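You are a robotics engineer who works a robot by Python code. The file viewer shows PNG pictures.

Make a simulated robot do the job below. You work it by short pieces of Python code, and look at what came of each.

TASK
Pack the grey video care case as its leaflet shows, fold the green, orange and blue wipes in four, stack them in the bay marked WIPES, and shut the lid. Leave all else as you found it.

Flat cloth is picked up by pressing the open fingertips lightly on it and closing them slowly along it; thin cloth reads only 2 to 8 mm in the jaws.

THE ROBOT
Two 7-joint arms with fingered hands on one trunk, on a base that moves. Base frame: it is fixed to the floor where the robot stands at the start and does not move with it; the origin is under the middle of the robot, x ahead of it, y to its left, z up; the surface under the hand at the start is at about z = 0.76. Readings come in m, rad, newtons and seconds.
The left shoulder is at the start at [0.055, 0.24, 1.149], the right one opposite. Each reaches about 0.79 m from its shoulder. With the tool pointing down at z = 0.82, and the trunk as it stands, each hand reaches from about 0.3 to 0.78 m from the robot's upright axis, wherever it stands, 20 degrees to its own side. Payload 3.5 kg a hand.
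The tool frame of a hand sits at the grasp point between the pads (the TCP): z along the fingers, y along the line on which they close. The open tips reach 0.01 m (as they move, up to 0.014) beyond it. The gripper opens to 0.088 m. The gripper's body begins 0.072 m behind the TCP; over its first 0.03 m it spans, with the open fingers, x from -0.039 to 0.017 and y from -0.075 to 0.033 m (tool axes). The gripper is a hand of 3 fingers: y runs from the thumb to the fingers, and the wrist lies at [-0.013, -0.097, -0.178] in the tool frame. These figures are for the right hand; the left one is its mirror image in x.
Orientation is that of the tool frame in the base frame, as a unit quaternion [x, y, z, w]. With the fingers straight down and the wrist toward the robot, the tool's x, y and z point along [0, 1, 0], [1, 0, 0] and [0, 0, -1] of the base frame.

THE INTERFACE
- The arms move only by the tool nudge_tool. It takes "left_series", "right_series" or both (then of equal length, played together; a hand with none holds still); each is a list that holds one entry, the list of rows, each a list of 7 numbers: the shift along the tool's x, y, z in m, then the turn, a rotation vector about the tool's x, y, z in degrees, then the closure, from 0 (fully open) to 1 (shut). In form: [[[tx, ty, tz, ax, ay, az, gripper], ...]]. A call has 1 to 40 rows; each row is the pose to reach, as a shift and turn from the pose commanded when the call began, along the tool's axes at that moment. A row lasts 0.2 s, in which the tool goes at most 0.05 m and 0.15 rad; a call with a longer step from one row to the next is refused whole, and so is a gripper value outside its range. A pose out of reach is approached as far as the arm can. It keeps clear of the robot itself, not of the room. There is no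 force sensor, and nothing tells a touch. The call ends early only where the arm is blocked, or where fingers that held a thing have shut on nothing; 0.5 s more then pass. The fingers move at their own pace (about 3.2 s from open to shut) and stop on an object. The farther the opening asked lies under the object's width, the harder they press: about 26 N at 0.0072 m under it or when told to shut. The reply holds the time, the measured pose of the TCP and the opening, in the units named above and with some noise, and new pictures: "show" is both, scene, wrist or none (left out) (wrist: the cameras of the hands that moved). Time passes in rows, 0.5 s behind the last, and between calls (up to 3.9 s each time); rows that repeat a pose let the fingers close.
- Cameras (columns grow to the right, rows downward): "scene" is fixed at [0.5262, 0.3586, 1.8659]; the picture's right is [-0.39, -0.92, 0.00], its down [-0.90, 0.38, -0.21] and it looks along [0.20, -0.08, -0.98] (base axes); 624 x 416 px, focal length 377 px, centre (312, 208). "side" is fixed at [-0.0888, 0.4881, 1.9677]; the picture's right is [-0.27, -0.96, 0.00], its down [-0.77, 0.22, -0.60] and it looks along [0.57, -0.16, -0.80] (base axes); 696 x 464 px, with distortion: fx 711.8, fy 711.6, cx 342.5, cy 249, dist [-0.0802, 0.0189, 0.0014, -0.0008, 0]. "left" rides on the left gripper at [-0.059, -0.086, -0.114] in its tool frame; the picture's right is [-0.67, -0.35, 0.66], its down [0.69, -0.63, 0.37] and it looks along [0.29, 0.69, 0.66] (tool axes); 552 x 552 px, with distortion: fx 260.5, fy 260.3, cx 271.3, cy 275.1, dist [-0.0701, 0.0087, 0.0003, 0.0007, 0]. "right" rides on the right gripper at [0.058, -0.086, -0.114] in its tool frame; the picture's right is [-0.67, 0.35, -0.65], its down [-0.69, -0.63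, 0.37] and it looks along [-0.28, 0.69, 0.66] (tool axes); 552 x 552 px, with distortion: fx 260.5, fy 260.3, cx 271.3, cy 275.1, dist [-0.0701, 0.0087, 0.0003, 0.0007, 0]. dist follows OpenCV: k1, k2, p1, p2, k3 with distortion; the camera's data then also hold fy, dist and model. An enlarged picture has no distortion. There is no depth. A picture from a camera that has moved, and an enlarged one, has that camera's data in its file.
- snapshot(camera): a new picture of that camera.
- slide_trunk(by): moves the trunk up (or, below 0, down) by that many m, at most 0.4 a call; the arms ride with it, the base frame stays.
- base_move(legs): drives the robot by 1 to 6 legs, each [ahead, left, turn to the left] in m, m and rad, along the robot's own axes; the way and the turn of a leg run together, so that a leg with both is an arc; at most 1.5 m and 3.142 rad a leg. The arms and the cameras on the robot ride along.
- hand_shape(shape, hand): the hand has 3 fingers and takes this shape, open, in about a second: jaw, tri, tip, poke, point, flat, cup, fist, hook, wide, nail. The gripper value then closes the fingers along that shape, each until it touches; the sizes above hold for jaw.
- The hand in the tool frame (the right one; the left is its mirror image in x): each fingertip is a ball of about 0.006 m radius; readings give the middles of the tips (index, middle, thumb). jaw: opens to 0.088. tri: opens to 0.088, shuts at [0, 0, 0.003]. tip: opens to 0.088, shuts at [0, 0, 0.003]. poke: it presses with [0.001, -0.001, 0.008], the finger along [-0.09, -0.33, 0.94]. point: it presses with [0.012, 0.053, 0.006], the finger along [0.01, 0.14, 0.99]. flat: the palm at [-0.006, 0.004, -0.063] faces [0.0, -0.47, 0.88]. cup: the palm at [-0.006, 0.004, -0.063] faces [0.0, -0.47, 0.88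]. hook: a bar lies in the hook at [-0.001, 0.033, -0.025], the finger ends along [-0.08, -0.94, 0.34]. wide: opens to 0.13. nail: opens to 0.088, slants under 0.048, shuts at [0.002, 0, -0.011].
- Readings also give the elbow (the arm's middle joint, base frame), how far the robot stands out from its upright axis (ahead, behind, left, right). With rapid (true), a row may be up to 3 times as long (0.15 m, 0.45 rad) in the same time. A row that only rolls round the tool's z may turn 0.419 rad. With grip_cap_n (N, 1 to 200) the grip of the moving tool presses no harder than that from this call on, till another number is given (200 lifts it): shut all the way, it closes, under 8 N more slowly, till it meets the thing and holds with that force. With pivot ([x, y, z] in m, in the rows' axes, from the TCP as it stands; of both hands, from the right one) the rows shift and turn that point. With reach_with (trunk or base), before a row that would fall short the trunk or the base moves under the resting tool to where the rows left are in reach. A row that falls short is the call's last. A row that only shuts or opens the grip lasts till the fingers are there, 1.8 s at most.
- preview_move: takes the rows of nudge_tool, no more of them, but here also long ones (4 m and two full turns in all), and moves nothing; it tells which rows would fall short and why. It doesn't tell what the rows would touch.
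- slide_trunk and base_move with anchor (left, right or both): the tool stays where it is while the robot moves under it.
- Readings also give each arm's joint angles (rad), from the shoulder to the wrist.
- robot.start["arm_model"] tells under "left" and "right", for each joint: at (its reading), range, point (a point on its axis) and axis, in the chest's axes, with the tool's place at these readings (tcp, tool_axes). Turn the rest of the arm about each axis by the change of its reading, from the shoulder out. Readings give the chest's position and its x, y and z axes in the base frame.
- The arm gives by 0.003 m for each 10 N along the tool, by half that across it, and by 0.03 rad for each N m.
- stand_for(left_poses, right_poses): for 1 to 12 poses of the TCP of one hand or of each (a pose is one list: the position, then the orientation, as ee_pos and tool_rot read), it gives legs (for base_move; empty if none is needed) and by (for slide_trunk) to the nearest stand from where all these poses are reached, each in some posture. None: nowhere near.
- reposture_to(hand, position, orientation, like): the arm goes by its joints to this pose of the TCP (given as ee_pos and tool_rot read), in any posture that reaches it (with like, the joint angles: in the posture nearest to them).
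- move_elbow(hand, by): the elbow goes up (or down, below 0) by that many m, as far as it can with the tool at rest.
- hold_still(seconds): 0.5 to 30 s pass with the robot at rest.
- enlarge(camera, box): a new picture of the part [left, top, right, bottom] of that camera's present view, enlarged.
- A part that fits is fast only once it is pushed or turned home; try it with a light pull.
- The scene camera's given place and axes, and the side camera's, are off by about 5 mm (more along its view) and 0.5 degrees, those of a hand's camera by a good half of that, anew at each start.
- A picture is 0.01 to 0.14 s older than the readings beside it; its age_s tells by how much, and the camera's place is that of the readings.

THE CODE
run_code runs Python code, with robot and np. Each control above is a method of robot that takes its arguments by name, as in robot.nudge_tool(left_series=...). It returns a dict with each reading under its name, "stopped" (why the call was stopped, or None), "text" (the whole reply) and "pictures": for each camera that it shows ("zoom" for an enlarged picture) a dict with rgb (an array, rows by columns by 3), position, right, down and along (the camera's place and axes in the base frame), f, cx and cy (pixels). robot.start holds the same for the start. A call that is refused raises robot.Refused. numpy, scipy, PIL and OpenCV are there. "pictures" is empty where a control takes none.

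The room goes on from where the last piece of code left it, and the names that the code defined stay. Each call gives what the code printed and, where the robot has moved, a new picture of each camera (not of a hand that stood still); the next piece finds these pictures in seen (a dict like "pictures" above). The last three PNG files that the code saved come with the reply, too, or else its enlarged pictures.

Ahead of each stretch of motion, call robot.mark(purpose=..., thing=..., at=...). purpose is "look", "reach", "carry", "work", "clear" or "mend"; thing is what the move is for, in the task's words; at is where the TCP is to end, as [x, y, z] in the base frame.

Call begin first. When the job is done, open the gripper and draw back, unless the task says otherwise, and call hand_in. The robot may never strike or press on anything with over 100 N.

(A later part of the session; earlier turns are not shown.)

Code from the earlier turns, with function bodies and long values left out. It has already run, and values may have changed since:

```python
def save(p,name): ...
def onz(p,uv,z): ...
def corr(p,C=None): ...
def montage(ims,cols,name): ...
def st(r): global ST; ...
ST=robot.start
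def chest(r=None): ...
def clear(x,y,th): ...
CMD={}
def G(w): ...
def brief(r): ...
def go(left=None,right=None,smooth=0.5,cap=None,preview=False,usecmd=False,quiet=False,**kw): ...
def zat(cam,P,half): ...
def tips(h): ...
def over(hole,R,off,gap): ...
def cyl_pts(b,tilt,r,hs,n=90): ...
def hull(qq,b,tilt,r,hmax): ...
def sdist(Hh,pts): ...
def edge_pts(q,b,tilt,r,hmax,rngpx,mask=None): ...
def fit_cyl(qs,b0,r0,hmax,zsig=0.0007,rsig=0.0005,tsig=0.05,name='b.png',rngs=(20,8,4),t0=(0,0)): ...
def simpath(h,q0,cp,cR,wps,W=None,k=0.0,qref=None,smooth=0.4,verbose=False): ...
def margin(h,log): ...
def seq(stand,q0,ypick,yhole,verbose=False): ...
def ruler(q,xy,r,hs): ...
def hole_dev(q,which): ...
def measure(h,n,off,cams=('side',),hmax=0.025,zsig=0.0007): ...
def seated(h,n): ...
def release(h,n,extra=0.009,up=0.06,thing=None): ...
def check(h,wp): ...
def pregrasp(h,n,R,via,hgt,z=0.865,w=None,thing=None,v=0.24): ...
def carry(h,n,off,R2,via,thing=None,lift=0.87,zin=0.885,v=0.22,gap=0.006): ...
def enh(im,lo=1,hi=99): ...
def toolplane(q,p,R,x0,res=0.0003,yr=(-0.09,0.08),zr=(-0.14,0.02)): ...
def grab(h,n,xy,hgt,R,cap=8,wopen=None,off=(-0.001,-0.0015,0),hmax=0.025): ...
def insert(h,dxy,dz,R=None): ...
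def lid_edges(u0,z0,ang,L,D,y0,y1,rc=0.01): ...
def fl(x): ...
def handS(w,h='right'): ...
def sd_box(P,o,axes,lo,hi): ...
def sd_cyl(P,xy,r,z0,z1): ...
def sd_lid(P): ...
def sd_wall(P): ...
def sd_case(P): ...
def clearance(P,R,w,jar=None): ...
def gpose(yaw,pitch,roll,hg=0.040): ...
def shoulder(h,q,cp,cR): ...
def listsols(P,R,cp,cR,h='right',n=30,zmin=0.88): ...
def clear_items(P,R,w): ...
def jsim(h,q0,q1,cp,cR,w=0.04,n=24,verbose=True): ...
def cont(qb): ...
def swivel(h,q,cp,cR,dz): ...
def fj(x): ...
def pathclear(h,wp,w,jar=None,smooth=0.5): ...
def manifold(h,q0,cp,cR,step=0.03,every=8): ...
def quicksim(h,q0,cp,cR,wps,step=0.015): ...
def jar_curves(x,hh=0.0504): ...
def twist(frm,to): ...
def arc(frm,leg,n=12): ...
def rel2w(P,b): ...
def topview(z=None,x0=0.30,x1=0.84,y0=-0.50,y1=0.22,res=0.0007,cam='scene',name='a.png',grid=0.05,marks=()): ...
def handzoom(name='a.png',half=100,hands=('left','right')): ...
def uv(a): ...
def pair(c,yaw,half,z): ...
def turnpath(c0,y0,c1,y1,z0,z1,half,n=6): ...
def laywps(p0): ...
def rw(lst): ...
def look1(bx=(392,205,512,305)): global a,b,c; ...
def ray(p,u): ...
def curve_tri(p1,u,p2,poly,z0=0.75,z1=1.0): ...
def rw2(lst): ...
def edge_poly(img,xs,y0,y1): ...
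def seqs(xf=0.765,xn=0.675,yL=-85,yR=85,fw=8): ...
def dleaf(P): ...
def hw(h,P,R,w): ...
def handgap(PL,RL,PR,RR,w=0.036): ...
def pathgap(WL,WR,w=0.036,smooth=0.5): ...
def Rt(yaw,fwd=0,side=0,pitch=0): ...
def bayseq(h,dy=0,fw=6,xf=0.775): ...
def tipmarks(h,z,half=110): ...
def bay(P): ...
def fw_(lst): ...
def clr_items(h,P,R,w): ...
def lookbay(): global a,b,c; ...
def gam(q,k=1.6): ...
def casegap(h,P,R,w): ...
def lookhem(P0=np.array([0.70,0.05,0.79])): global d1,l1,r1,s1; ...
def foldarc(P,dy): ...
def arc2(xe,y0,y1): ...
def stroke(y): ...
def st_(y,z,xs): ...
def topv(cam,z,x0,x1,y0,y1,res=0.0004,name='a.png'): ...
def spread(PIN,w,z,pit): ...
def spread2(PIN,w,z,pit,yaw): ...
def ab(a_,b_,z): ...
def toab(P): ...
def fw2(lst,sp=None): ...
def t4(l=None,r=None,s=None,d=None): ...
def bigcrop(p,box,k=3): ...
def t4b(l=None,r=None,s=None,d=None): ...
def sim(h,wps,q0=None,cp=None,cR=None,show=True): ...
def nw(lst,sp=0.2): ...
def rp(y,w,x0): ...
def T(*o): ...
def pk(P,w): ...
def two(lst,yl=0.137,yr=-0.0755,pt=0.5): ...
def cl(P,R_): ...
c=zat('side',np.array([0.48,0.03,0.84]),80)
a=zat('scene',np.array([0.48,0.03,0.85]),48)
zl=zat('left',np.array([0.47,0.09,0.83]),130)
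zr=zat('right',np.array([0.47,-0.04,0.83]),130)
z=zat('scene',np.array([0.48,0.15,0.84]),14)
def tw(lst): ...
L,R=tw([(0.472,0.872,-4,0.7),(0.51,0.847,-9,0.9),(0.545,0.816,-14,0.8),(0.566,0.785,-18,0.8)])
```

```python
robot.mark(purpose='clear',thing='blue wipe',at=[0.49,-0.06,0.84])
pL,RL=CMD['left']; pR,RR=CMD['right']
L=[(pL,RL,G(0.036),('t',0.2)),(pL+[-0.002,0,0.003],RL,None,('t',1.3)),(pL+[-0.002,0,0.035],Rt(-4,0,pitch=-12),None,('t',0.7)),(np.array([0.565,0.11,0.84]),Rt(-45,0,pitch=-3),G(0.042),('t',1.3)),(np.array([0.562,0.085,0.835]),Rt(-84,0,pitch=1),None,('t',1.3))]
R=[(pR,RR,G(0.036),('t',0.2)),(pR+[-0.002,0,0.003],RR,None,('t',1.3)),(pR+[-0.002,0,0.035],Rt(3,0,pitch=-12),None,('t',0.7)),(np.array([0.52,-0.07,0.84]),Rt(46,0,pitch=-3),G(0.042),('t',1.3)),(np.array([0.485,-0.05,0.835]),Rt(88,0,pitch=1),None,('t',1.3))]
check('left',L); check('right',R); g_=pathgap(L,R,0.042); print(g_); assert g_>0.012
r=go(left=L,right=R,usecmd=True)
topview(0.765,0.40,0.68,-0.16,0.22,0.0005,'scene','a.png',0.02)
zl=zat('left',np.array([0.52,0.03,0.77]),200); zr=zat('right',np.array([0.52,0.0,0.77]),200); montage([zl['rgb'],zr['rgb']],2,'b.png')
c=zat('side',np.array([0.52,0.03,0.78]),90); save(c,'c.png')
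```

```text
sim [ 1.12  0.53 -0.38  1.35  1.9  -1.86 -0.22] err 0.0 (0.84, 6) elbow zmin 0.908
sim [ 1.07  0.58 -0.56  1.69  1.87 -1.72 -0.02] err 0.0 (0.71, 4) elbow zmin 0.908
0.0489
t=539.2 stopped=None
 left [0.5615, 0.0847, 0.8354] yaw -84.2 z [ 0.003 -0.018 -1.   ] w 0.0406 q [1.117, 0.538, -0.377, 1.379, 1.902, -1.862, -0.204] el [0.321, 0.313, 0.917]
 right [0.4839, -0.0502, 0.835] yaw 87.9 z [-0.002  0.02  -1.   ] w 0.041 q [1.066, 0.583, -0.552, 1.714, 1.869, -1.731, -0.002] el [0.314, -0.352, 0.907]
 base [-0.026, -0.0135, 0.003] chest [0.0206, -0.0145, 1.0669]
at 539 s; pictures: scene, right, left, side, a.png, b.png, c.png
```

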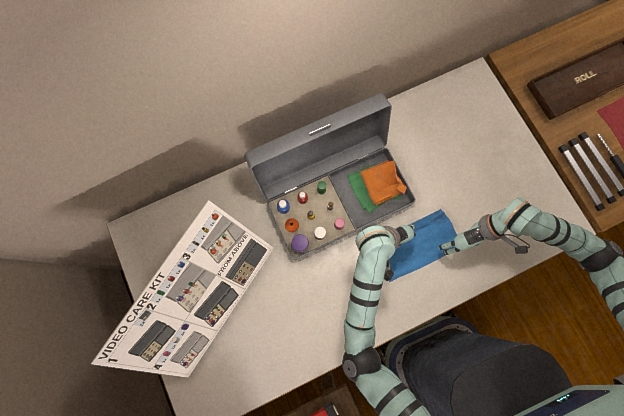

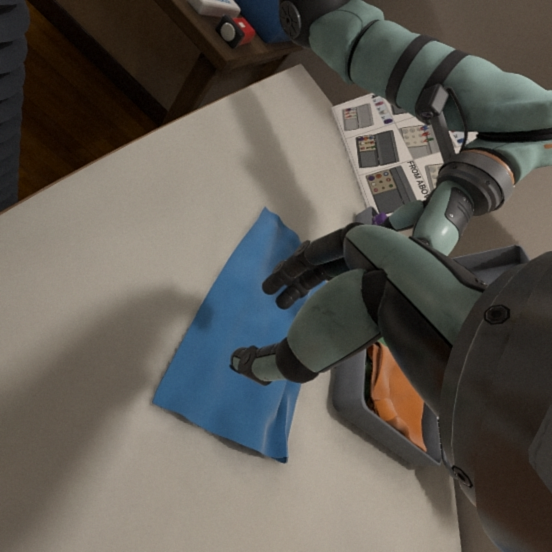

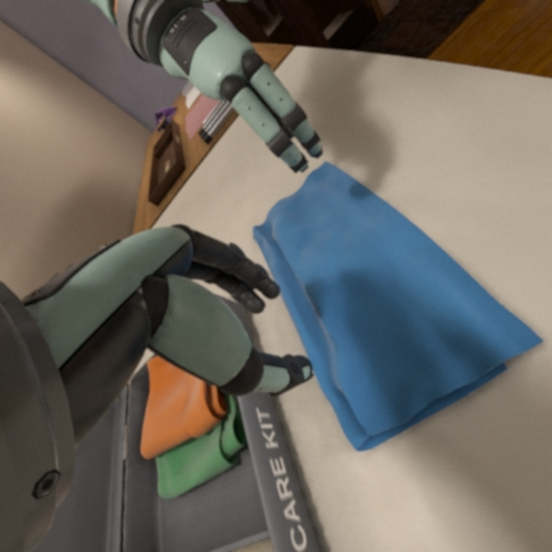

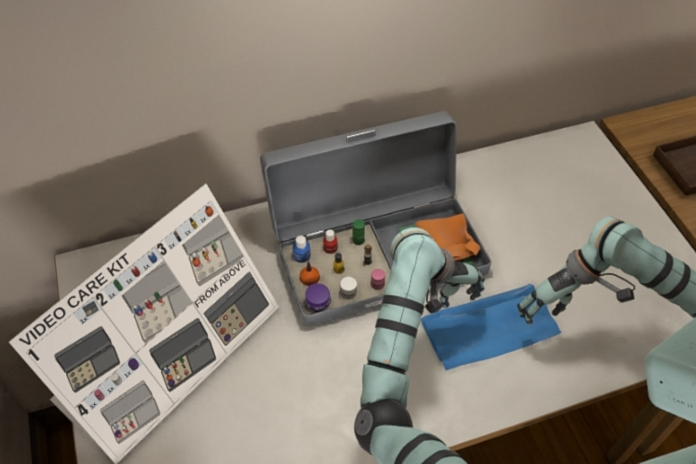

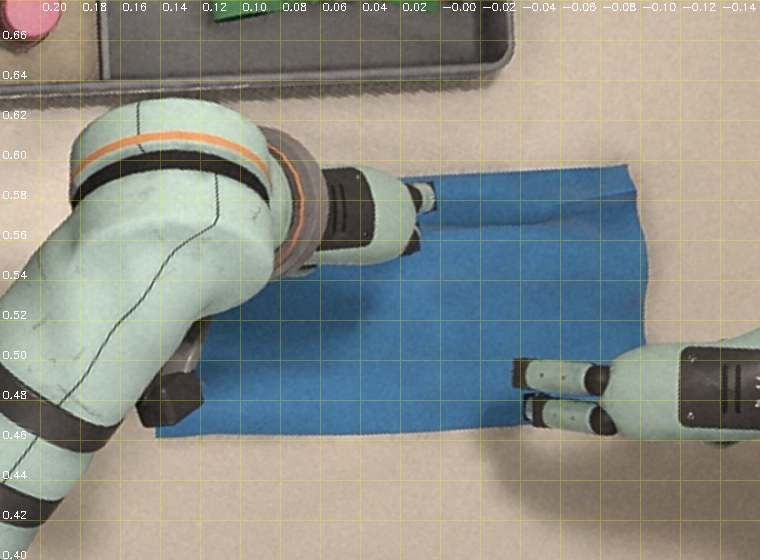

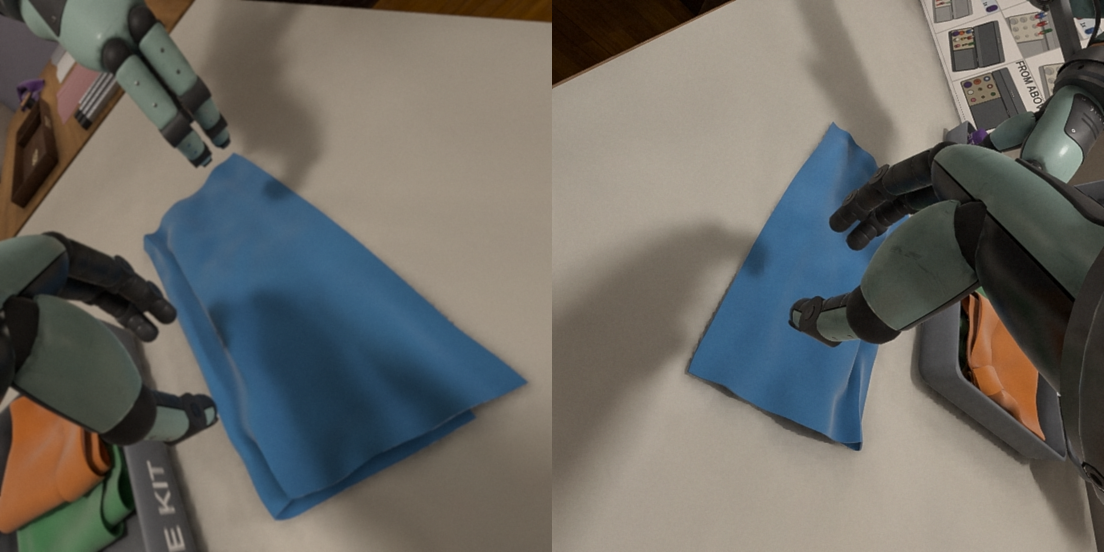

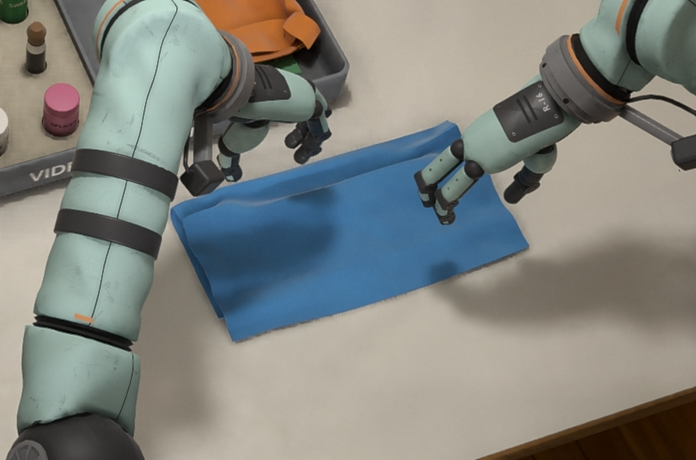

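```python
print('top L',T((zl,(526,382)),(c,(235,341)),(zr,(282,123))))
print('low L',T((zl,(473,418)),(c,(221,319))))
print('fold L',T((zl,(279,520)),(c,(171,211))))
print('top R',T((zl,(234,153)),(c,(528,247)),(zr,(135,372))))
print('fold R',T((zl,(144,236)),(c,(447,121)),(zr,(309,445))))
z1=zat('right',np.array([0.50,-0.10,0.765]),70); z2=zat('right',np.array([0.47,0.02,0.765]),70); montage([z1['rgb'],z2['rgb']],2,'a.png')
```

```text
top L (array([0.4607, 0.1412, 0.7661]), [0.0016, 0.0009, 0.0011])
low L (array([0.4835, 0.143 , 0.7586]), [0.0008, 0.0008])
fold L (array([0.5781, 0.1494, 0.7679]), [0.0004, 0.0004])
top R (array([ 0.4742, -0.1045,  0.7637]), [0.0016, 0.0004, 0.0019])
fold R (array([ 0.5878, -0.0905,  0.777 ]), [0.0028, 0.0045, 0.0028])
at 539 s; pictures: a.png
```

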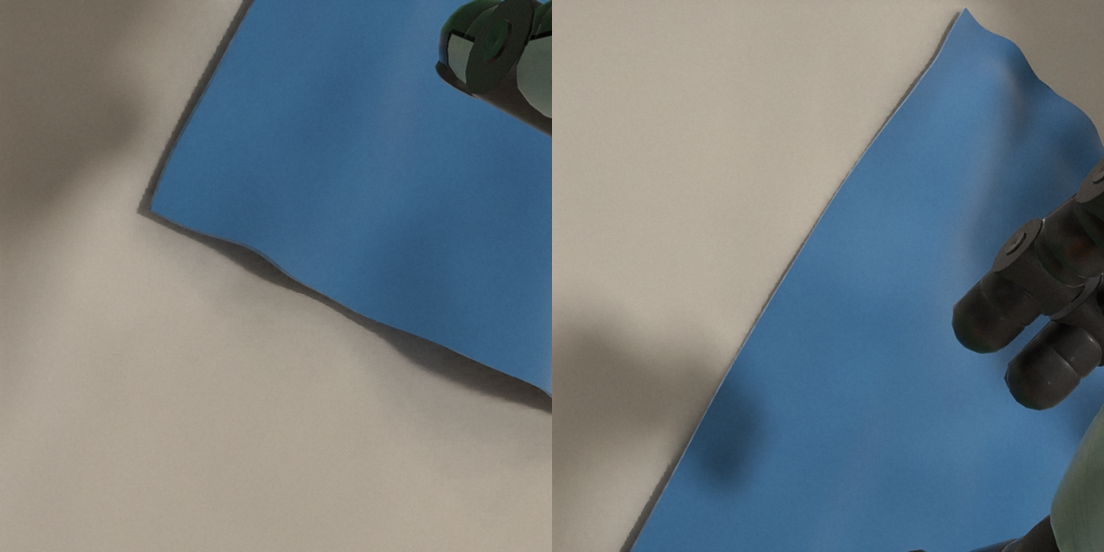

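```python
PL=np.array([0.5715,0.0275,0.769]); PR=np.array([0.497,0.023,0.769])
for dyl,tl,tr in [(4,0,0),(8,0,3),(8,-2,3),(8,0,5),(10,-2,4)]:
    RLb=Rt(-90+dyl,tl,pitch=0); RRb=Rt(93,tr,pitch=0)
    L=[(PL+[0.002,0.012,0.028],RLb,G(0.044),('t',1.0)),(PL+[0,0,0.009],RLb,None,('t',0.6)),(PL,RLb,None,('t',0.6))]
    R=[(PR+[-0.004,-0.015,0.028],RRb,G(0.044),('t',1.0)),(PR+[0,0,0.009],RRb,None,('t',0.6)),(PR,RRb,None,('t',0.6))]
    print(dyl,tl,tr,pathgap(L,R,0.044),casegap('left',PL,RLb,0.044)['front'])
check('left',L); check('right',R)
```

```text
4 0 0 0.0149 0.041
8 0 3 0.017 0.04
8 -2 3 0.0193 0.038
8 0 5 0.0195 0.04
10 -2 4 0.0198 0.037
sim [ 1.12  0.35 -0.43  1.17  1.66 -1.68 -0.3 ] err 0.0 (0.76, 2) elbow zmin 0.898
sim [ 1.07  0.33 -0.63  1.46  1.61 -1.61 -0.24] err 0.0 (0.73, 2) elbow zmin 0.88
at 539 s; pictures: none, as the robot has not moved
```

```python
robot.mark(purpose='reach',thing='blue wipe',at=[0.497,0.023,0.769])
RLb=Rt(-85,0,pitch=0.3); RRb=Rt(93,1,pitch=0.3)
L=[(PL+[0.002,0.012,0.028],RLb,G(0.044),('t',1.0)),(PL+[0,0,0.009],RLb,None,('t',0.6)),(PL,RLb,None,('t',0.6))]
R=[(PR+[-0.004,-0.015,0.028],RRb,G(0.044),('t',1.0)),(PR+[0,0,0.009],RRb,None,('t',0.6)),(PR,RRb,None,('t',0.6))]
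r=go(left=L,right=R,usecmd=True)
for h in ('left','right'): print(h,np.round(tips(h),4).tolist())
handzoom('b.png',half=150)
```

```text
t=542.4 stopped=None
 left [0.571, 0.0271, 0.771] yaw -85.1 z [-0.002 -0.008 -1.   ] w 0.0437 q [1.126, 0.358, -0.433, 1.175, 1.7, -1.703, -0.377] el [0.324, 0.261, 0.9]
 right [0.4956, 0.023, 0.771] yaw 92.8 z [ 0.018  0.004 -1.   ] w 0.0437 q [1.094, 0.347, -0.646, 1.442, 1.679, -1.618, -0.215] el [0.319, -0.282, 0.887]
 base [-0.026, -0.0135, 0.003] chest [0.0196, -0.0145, 1.0671]
left [[0.5685, -0.0013, 0.7686], [0.5829, -0.0001, 0.7683], [0.5688, 0.0546, 0.7685]]
right [[0.4897, 0.051, 0.7683], [0.5049, 0.0511, 0.7681], [0.4974, -0.0051, 0.7672]]
at 542 s; pictures: scene, right, left, side, b.png
```

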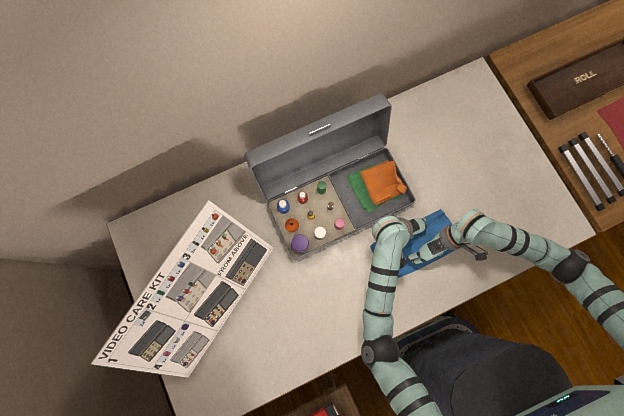

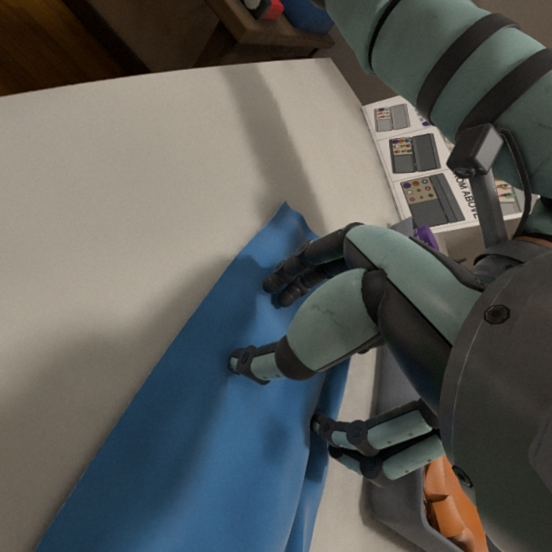

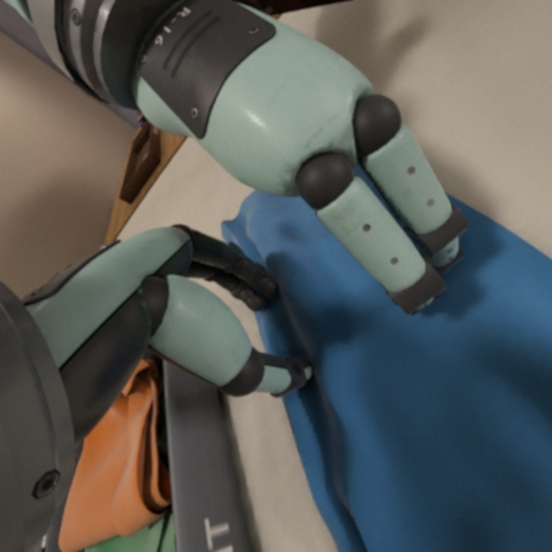

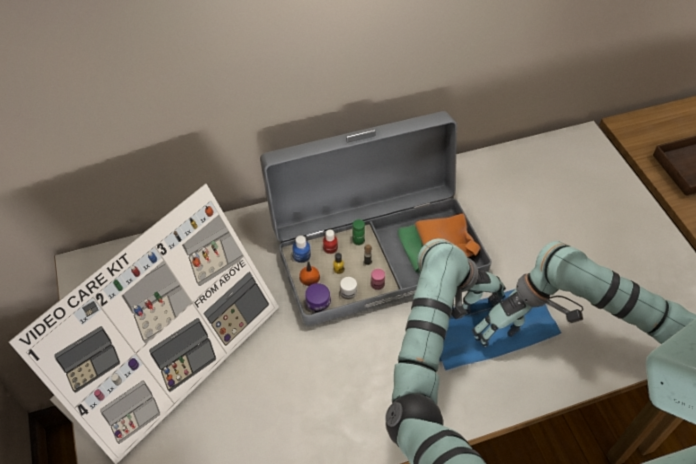

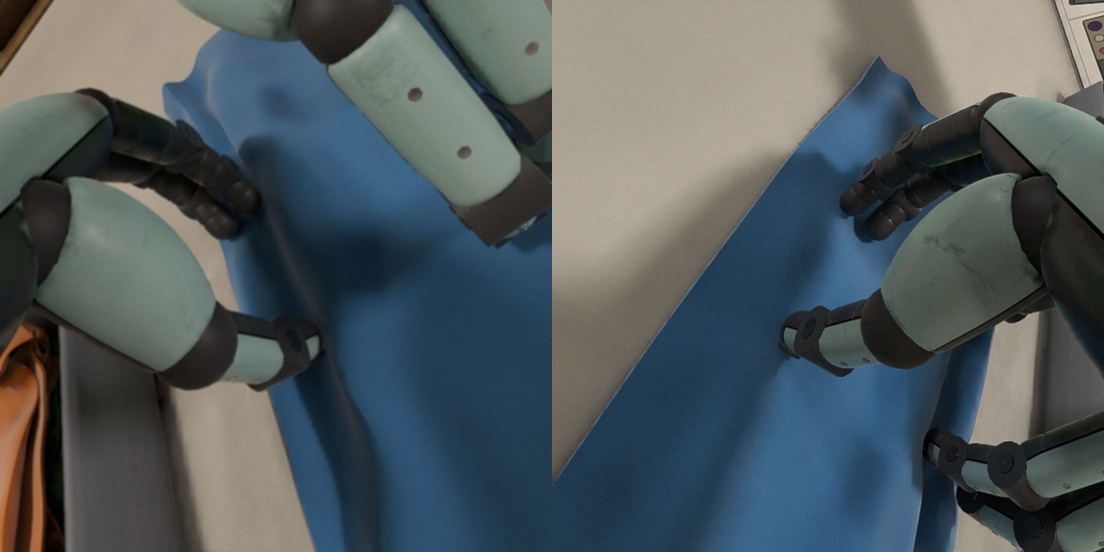

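```python
robot.mark(purpose='work',thing='blue wipe',at=[0.497,0.023,0.81])
RLb=Rt(-85,0,pitch=0.3); RRb=Rt(93,1,pitch=-0.3)
L=cl(PL,RLb)+[(PL+[0,0,0.04],RLb,None,('t',0.9))]; R=cl(PR,RRb)+[(PR+[0,0,0.04],RRb,None,('t',0.9))]
r=go(left=L,right=R,usecmd=True)
zl=zat('left',np.array([0.52,0.06,0.78]),200); zr=zat('right',np.array([0.50,0.02,0.79]),170); montage([zl['rgb'],zr['rgb']],2,'b.png')
c=zat('side',np.array([0.51,0.025,0.79]),65); save(c,'c.png')
```

```text
t=547.6 stopped=None
 left [0.5708, 0.0271, 0.8097] yaw -85.1 z [-0.004 -0.008 -1.   ] w 0.0062 q [1.175, 0.396, -0.436, 1.236, 1.773, -1.772, -0.269] el [0.332, 0.267, 0.915]
 right [0.4962, 0.0229, 0.8092] yaw 92.7 z [ 0.02  -0.008 -1.   ] w 0.0043 q [1.157, 0.372, -0.634, 1.492, 1.744, -1.696, -0.108] el [0.331, -0.283, 0.905]
 base [-0.026, -0.0135, 0.003] chest [0.0209, -0.0143, 1.0668]
at 548 s; pictures: scene, right, left, side, b.png, c.png
```

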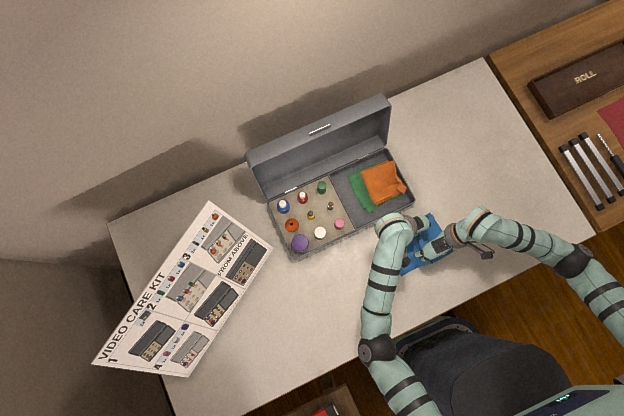

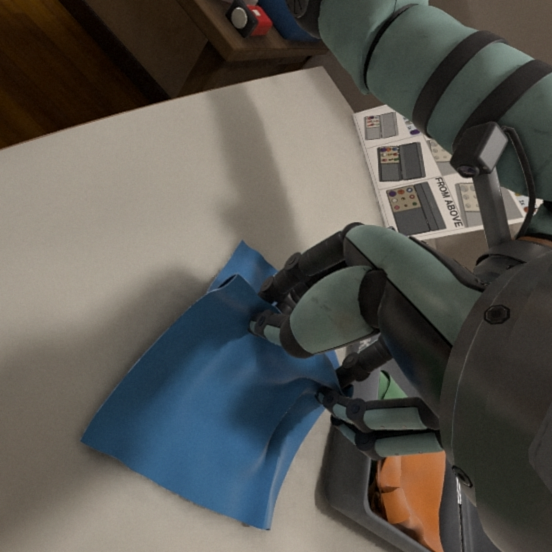

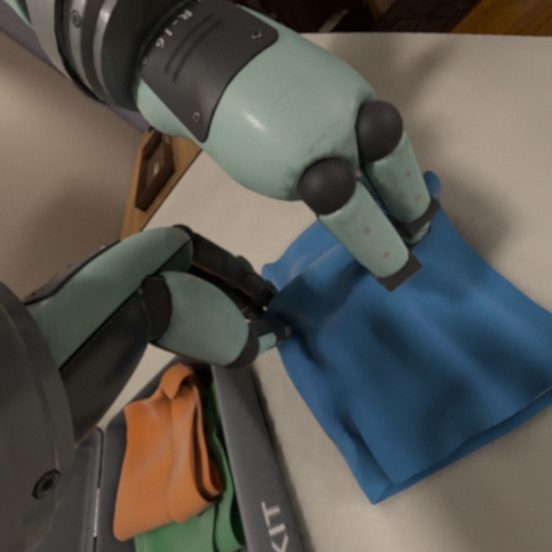

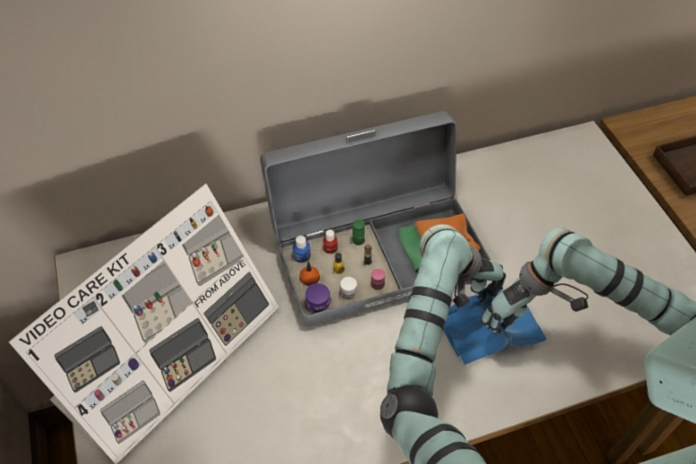

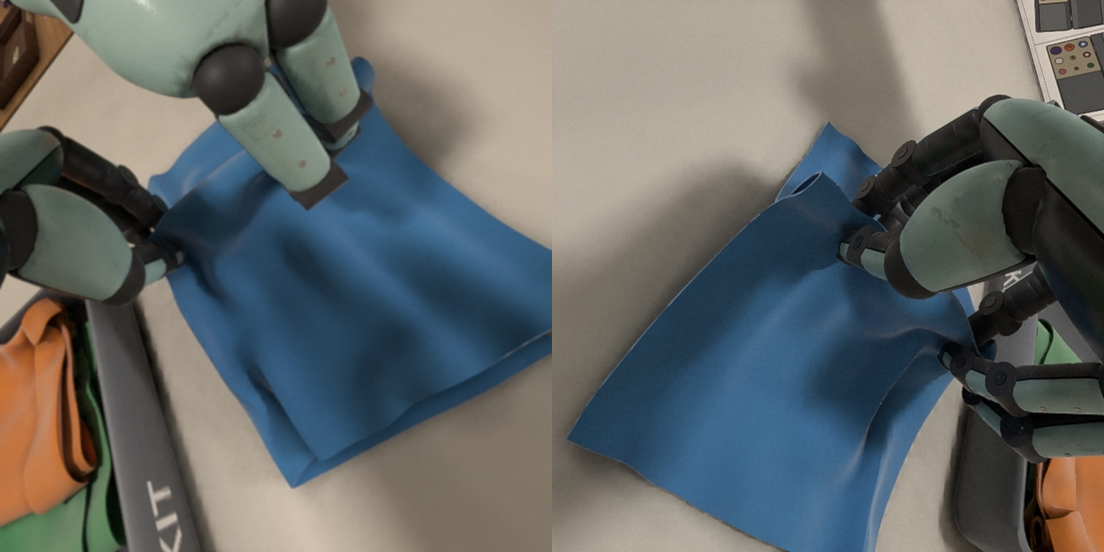

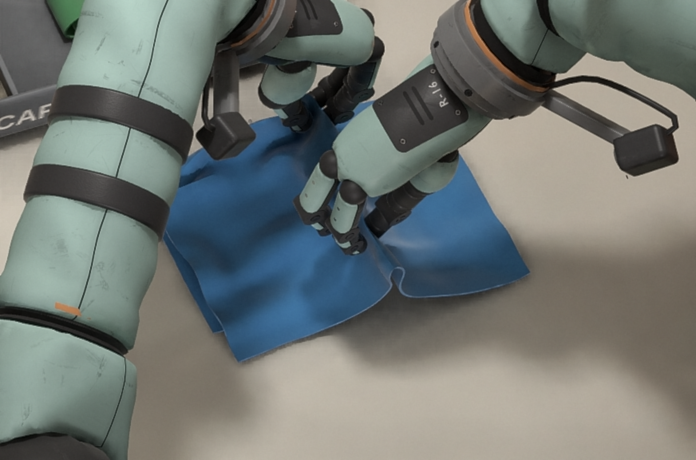

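```python
robot.mark(purpose='work',thing='blue wipe',at=[0.50,0.023,0.925])
L=[(PL+[0.002,0,0.10],Rt(-85,1,pitch=0.3),None,('t',0.8)),(PL+[0.006,0,0.156],Rt(-84,2,pitch=0.3),None,('t',0.8))]
R=[(PR+[0.002,0,0.10],Rt(93,2,pitch=0),None,('t',0.8)),(PR+[0.006,0,0.156],Rt(93,4,pitch=0),None,('t',0.8))]
print(pathgap(L,R,0.006))
r=go(left=L,right=R,usecmd=True)
zl=zat('left',np.array([0.53,0.03,0.86]),150); zr=zat('right',np.array([0.53,0.02,0.86]),150); montage([zl['rgb'],zr['rgb']],2,'b.png')
c=zat('side',np.array([0.52,0.025,0.86]),55); save(c,'c.png')
```

```text
0.0159
t=550.1 stopped=None
 left [0.5767, 0.0273, 0.9257] yaw -84.2 z [ 0.034 -0.004 -0.999] w 0.0062 q [1.368, 0.478, -0.426, 1.297, 1.944, -1.925, -0.037] el [0.359, 0.273, 0.976]
 right [0.5023, 0.0235, 0.9251] yaw 93.2 z [ 0.07   0.002 -0.998] w 0.0035 q [1.377, 0.449, -0.597, 1.545, 1.943, -1.822, 0.077] el [0.363, -0.285, 0.973]
 base [-0.026, -0.0135, 0.003] chest [0.0211, -0.0143, 1.0665]
at 551 s; pictures: scene, right, left, side, b.png, c.png
```

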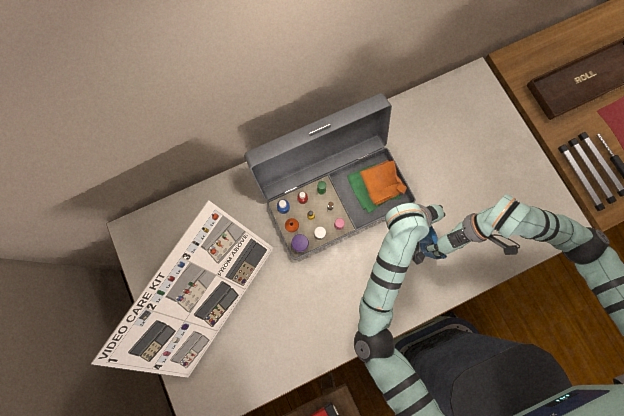

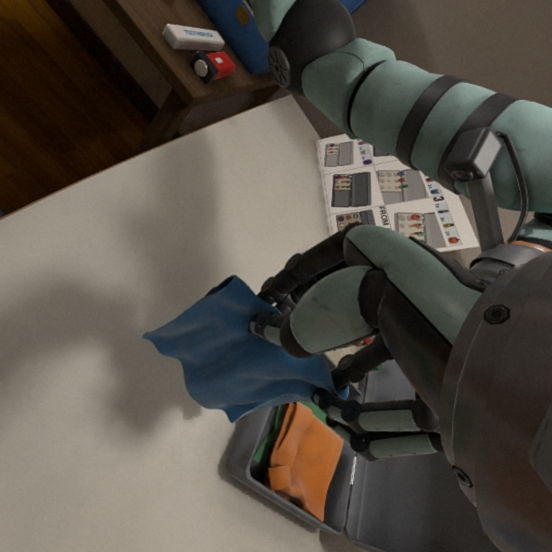

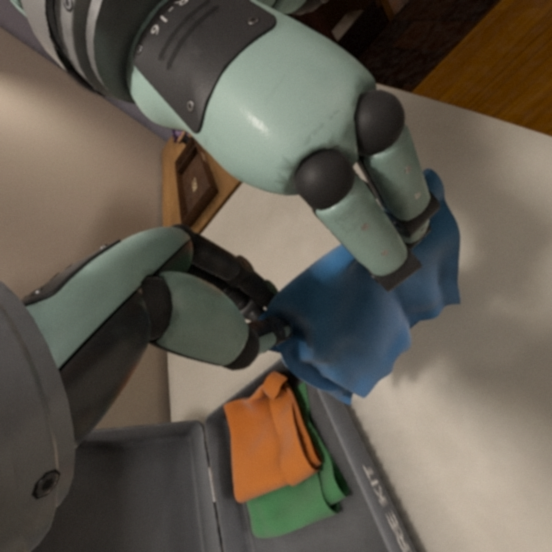

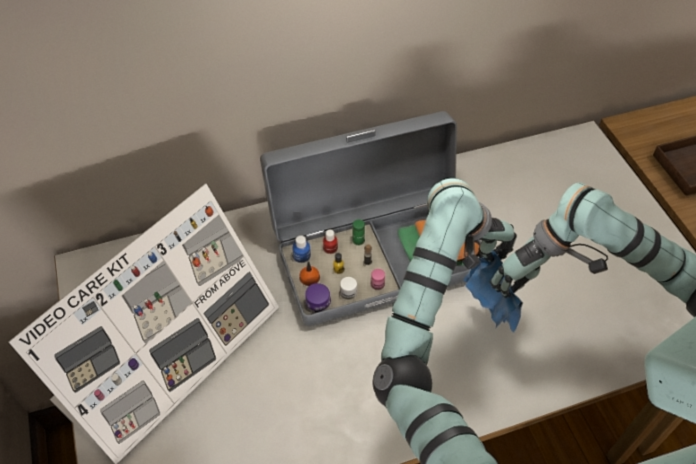

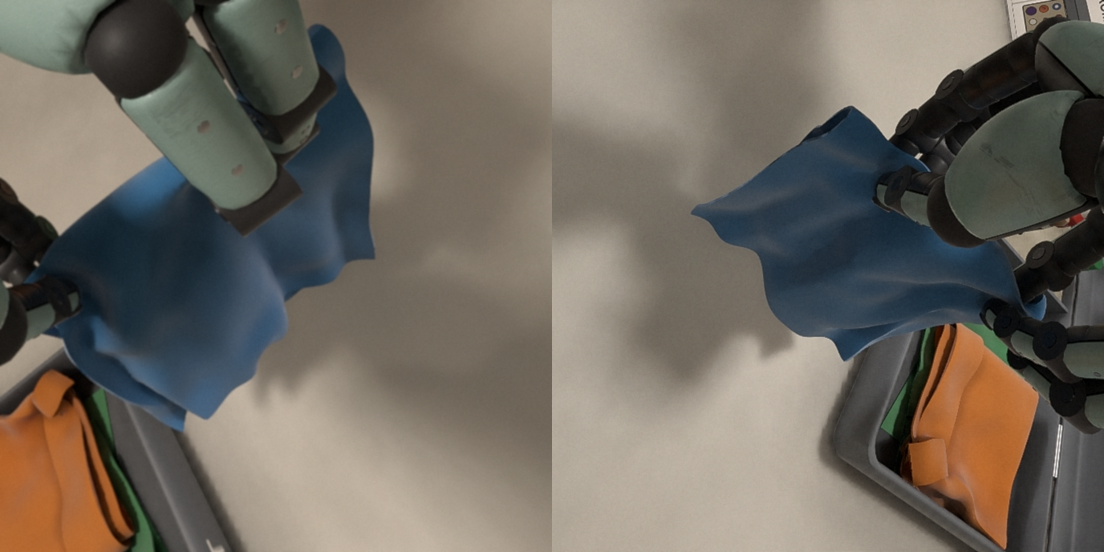

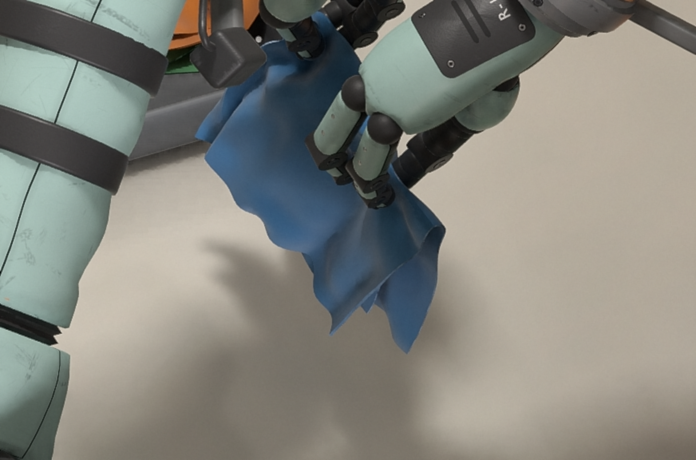

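```python
print('left half near',T((zl,(374,258)),(c,(333,335))))
print('right half near',T((zr,(139,211)),(c,(408,352))))
print('left half far',T((zl,(181,430)),(c,(197,138))))
print('left half far2',T((zl,(207,418)),(c,(205,158))))
print('ridge end',T((zl,(318,25)),(zr,(298,106)),(c,(442,227))))
print('right half far',[onz(corr(zr),(291,360),z).round(3).tolist() for z in (0.82,0.83,0.84)])
z=zat('side',np.array([0.49,0.02,0.85]),28); save(z,'c.png')
a=zat('scene',np.array([0.53,0.03,0.86]),26); save(a,'a.png')
```

```text
left half near (array([0.4944, 0.035 , 0.8143]), [0.0006, 0.0006])
right half near (array([0.4732, 0.0073, 0.8194]), [0.0014, 0.0014])
left half far (array([0.6005, 0.0612, 0.8339]), [0.0009, 0.0009])
left half far2 (array([0.5853, 0.0634, 0.8389]), [0.0002, 0.0002])
ridge end (array([0.4693, 0.0193, 0.935 ]), [0.0027, 0.0026, 0.001])
right half far [[0.584, 0.002, 0.82], [0.577, -0.001, 0.83], [0.571, -0.005, 0.84]]
at 551 s; pictures: c.png, a.png
```

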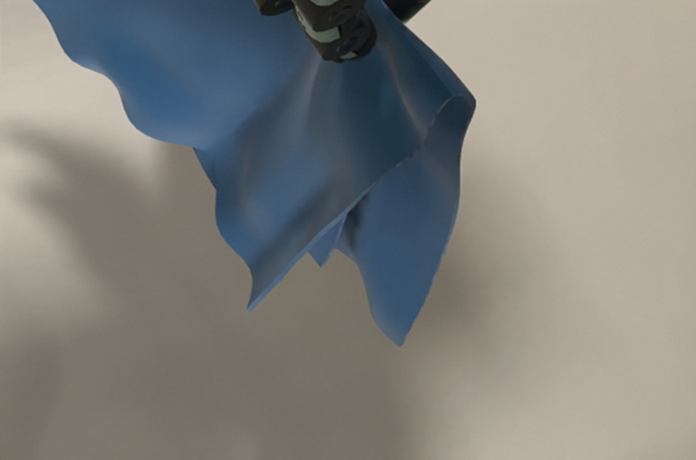

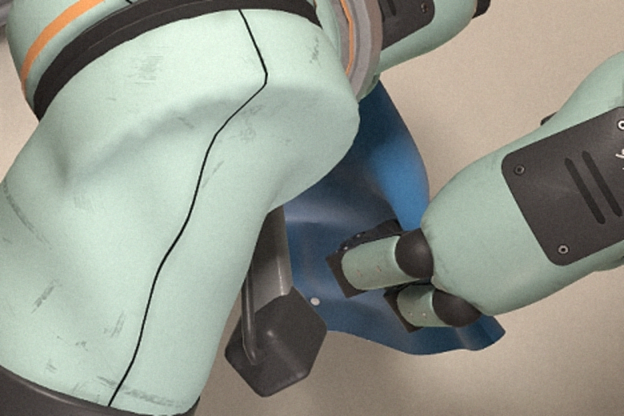

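```python
def fb(lst,sp=0.0745):
    L=[];R=[]
    for xc,y,z,tl,tr,dzf,pt,t in lst:
        e=(uv(2.8)*sp+np.array([0,0,dzf]))/2; c_=np.array([xc,y,z])
        L.append((c_+e,Rt(-81,tl,pitch=-pt),None,('t',t))); R.append((c_-e,Rt(89,tr,pitch=pt),None,('t',t)))
    return L,R
seq=[(0.70,0.09,0.935,6,9,0.005,0,1.3),(0.735,0.13,0.915,7,11,0.003,0,0.8),(0.735,0.132,0.883,7,11,0,0,0.7),(0.735,0.075,0.882,7,11,0,2,1.0),(0.735,0.04,0.86,7,11,0,5,0.8),(0.735,0.022,0.832,7,11,0,8,0.8)]
L,R=fb(seq)
cp0,cR0=chest(); cp=cp0+[0.102,0,0]
sim('left',[(w[0],w[1]) for w in L],None,cp,cR0); sim('right',[(w[0],w[1]) for w in R],None,cp,cR0)
print(clear(0.076,-0.0135,0.003))
for l_,r_ in zip(L,R): print(round(handgap(l_[0],l_[1],r_[0],r_[1],0.006),4) if handgap.__code__.co_argcount==5 else '', casegap('left',l_[0],l_[1],0.03), casegap('right',r_[0],r_[1],0.03))
```

```text
l [0.737 0.092 0.938] [ 1.43  0.52 -0.34  1.04  1.9  -1.91 -0.28] err 0.0 (0.88, 2) el [0.469 0.28  1.   ]
l [0.772 0.132 0.916] [ 1.49  0.51 -0.29  0.75  1.84 -1.86 -0.55] err 0.0 (0.71, 4) el [0.474 0.273 1.017]
l [0.772 0.134 0.883] [ 1.44  0.49 -0.29  0.75  1.8  -1.8  -0.61] err 0.0 (0.71, 4) el [0.47  0.274 1.   ]
l [0.772 0.077 0.882] [ 1.49  0.4  -0.35  0.72  1.72 -1.73 -0.56] err 0.0 (0.68, 4) el [0.476 0.239 1.006]
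l [0.772 0.042 0.86 ] [ 1.54  0.31 -0.41  0.61  1.64 -1.65 -0.58] err 0.0 (0.58, 4) el [0.477 0.209 1.01 ]
l [0.772 0.024 0.832] [ 1.58  0.23 -0.45  0.46  1.57 -1.56 -0.66] err 0.0 (0.43, 4) el [0.476 0.181 1.016]
r [0.663 0.088 0.933] [ 1.53  0.24 -0.59  1.16  1.71 -1.68 -0.1 ] err 0.0 (0.64, 2) el [ 0.475 -0.212  0.999]
r [0.698 0.128 0.914] [ 1.65  0.08 -0.58  0.78  1.61 -1.52 -0.36] err 0.0 (0.49, 2) el [ 0.468 -0.157  1.023]
r [0.698 0.13  0.883] [ 1.6   0.07 -0.6   0.77  1.57 -1.46 -0.41] err 0.0 (0.47, 2) el [ 0.465 -0.156  1.008]
r [0.698 0.073 0.882] [ 1.46  0.22 -0.57  1.03  1.63 -1.54 -0.35] err 0.0 (0.49, 2) el [ 0.469 -0.214  0.977]
r [0.698 0.038 0.86 ] [ 1.34  0.3  -0.53  1.14  1.66 -1.52 -0.42] err 0.0 (0.64, 2) el [ 0.461 -0.247  0.949]
r [0.698 0.02  0.832] [ 1.25  0.32 -0.5   1.16  1.67 -1.48 -0.52] err 0.0 (0.7, 2) el [ 0.449 -0.262  0.926]
0.023464369562689935
0.0157 {'front': 0.154, 'right': 0.151, 'back': 0.146, 'div': 0.136} {'front': 0.121, 'right': 0.147, 'back': 0.19, 'div': 0.131}
0.0173 {'front': 0.163, 'right': 0.16, 'back': 0.112, 'div': 0.106} {'front': 0.114, 'right': 0.158, 'back': 0.151, 'div': 0.102}
0.0174 {'front': 0.144, 'right': 0.141, 'back': 0.081, 'div': 0.072} {'front': 0.087, 'right': 0.141, 'back': 0.131, 'div': 0.072}
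0.0178 {'front': 0.141, 'right': 0.096, 'back': 0.08, 'div': 0.098} {'front': 0.086, 'right': 0.096, 'back': 0.133, 'div': 0.098}
0.0183 {'front': 0.129, 'right': 0.057, 'back': 0.061, 'div': 0.113} {'front': 0.068, 'right': 0.057, 'back': 0.124, 'div': 0.112}
0.0189 {'front': 0.12, 'right': 0.023, 'back': 0.042, 'div': 0.118} {'front': 0.05, 'right': 0.023, 'back': 0.115, 'div': 0.117}
at 551 s; pictures: none, as the robot has not moved
```

```python
robot.mark(purpose='carry',thing='blue wipe',at=[0.698,0.13,0.883])
r=robot.base_move(legs=[[0.102,0,0]]); st({**ST,**r}); brief(ST)
assert r['stopped'] is None
L,R=fb(seq[:3])
check('left',L); check('right',R); g_=pathgap(L,R,0.006); print(g_); assert g_>0.01
r=go(left=L,right=R)
zl=zat('left',np.array([0.73,0.13,0.82]),150); zr=zat('right',np.array([0.73,0.11,0.82]),150); montage([zl['rgb'],zr['rgb']],2,'b.png')
c=zat('side',np.array([0.72,0.1,0.82]),60); save(c,'c.png')
```

```text
t=552.9 stopped=None
 left [0.6781, 0.028, 0.926] yaw -84.0 z [ 0.036 -0.004 -0.999] w 0.0062 q [1.367, 0.478, -0.426, 1.299, 1.946, -1.925, -0.035] el [0.461, 0.274, 0.976]
 right [0.6036, 0.0241, 0.9253] yaw 93.2 z [ 0.07  -0.002 -0.998] w 0.0035 q [1.379, 0.45, -0.6, 1.548, 1.941, -1.822, 0.08] el [0.465, -0.285, 0.973]
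 base [0.0736, -0.0122, 0.008] chest [0.1228, -0.0136, 1.0666]
sim [ 1.44  0.49 -0.29  0.74  1.8  -1.8  -0.62] err 0.0 (0.71, 4) elbow zmin 0.977
sim [ 1.6   0.07 -0.59  0.77  1.57 -1.46 -0.41] err 0.0 (0.47, 2) elbow zmin 0.974
0.0159
t=557.1 stopped=None
 left [0.7729, 0.1344, 0.8825] yaw -81.4 z [ 0.118 -0.001 -0.993] w 0.0062 q [1.438, 0.499, -0.304, 0.763, 1.819, -1.81, -0.6] el [0.467, 0.276, 1.001]
 right [0.6985, 0.1312, 0.8823] yaw 89.0 z [ 0.191  0.002 -0.982] w 0.0035 q [1.592, 0.079, -0.604, 0.803, 1.571, -1.461, -0.384] el [0.463, -0.159, 1.006]
 base [0.0735, -0.0122, 0.008] chest [0.1231, -0.0129, 1.0665]
at 557 s; pictures: scene, right, left, side, b.png, c.png
```

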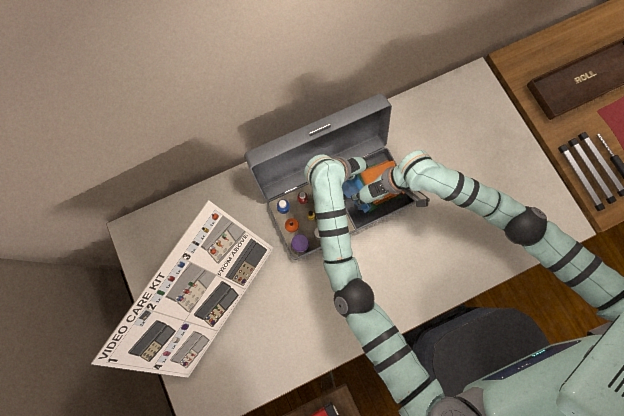

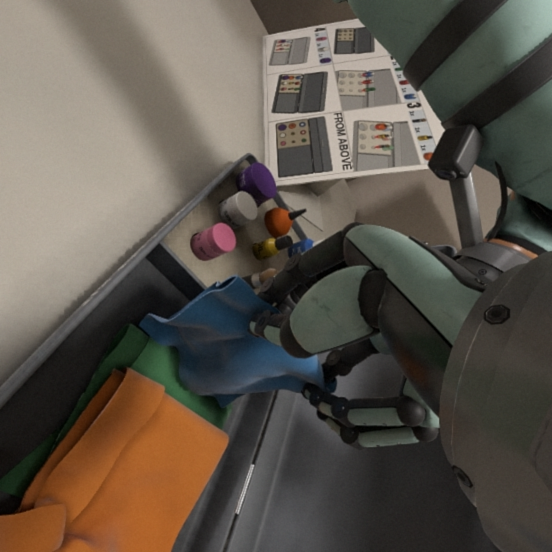

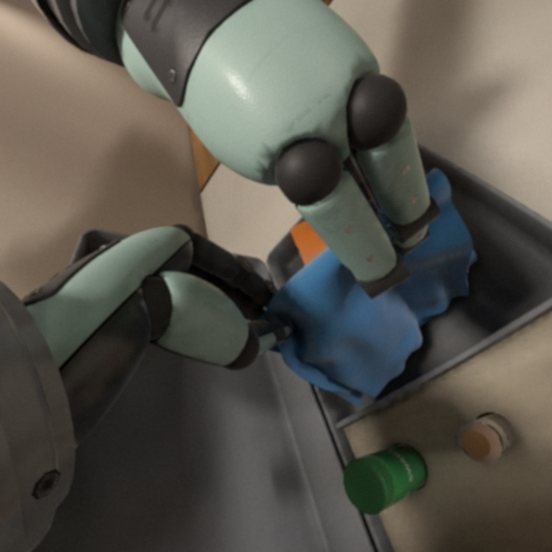

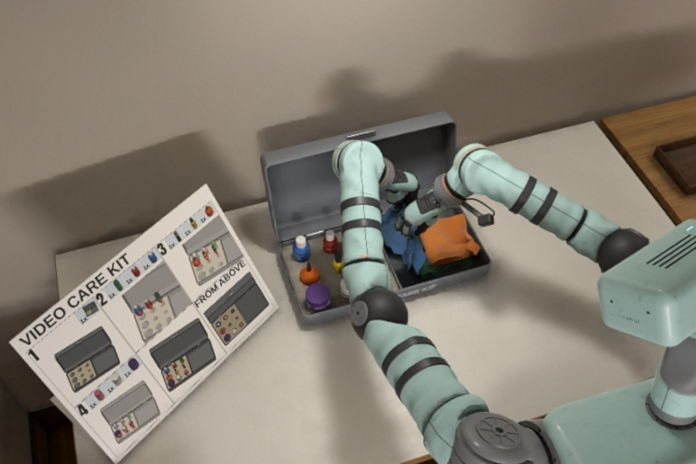

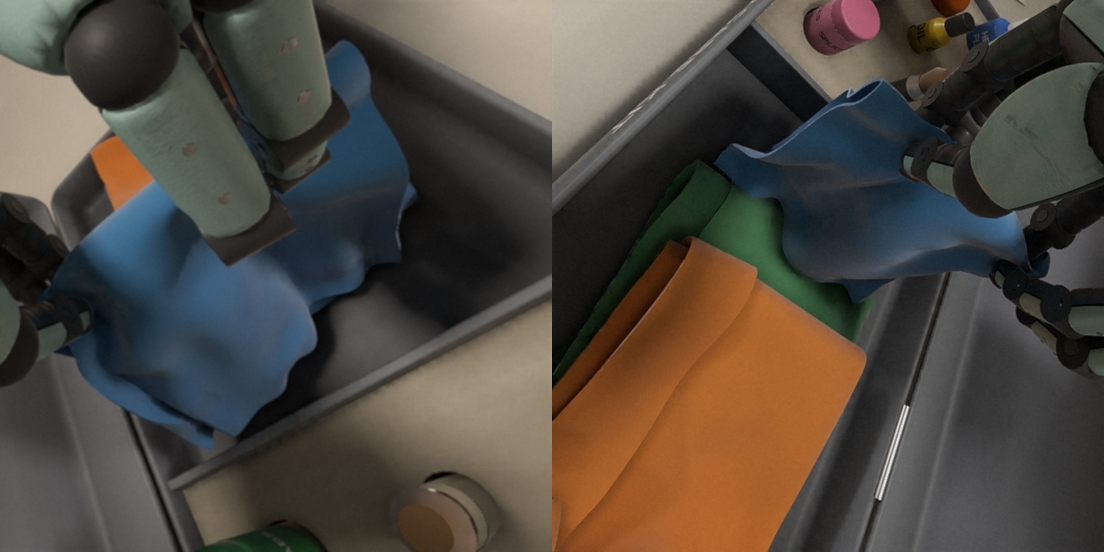

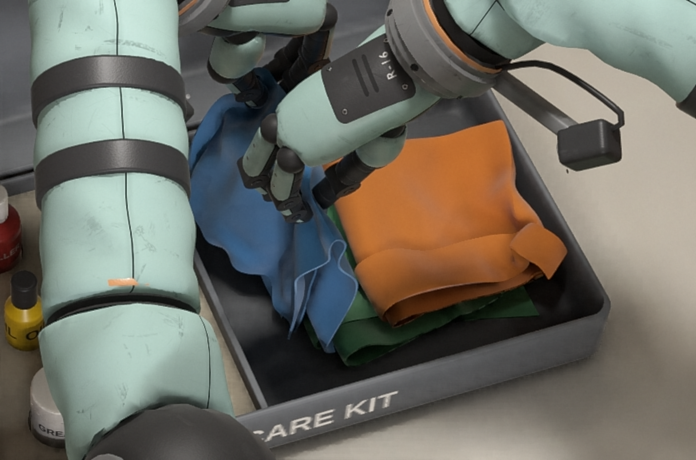

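```python
robot.mark(purpose='work',thing='blue wipe',at=[0.698,0.022,0.832])
L,R=fb([(0.735,0.075,0.883,7,11,0,2,1.1),(0.735,0.042,0.863,7,11,0,5,0.8),(0.735,0.024,0.834,7,11,0,8,0.8)])
r=go(left=L,right=R,usecmd=True)
zl=zat('left',np.array([0.73,0.08,0.80]),170); zr=zat('right',np.array([0.72,0.05,0.81]),130); montage([zl['rgb'],zr['rgb']],2,'b.png')
c=zat('side',np.array([0.72,0.07,0.81]),60); save(c,'c.png')
```

```text
t=560.7 stopped=None
 left [0.7745, 0.0247, 0.8335] yaw -80.2 z [ 0.097  0.136 -0.986] w 0.0059 q [1.583, 0.234, -0.442, 0.471, 1.571, -1.569, -0.646] el [0.474, 0.183, 1.018]
 right [0.6983, 0.0221, 0.8331] yaw 90.7 z [ 0.191  0.137 -0.972] w 0.0035 q [1.251, 0.323, -0.503, 1.176, 1.67, -1.482, -0.508] el [0.448, -0.262, 0.928]
 base [0.0735, -0.0122, 0.008] chest [0.1231, -0.014, 1.0665]
at 561 s; pictures: scene, right, left, side, b.png, c.png
```

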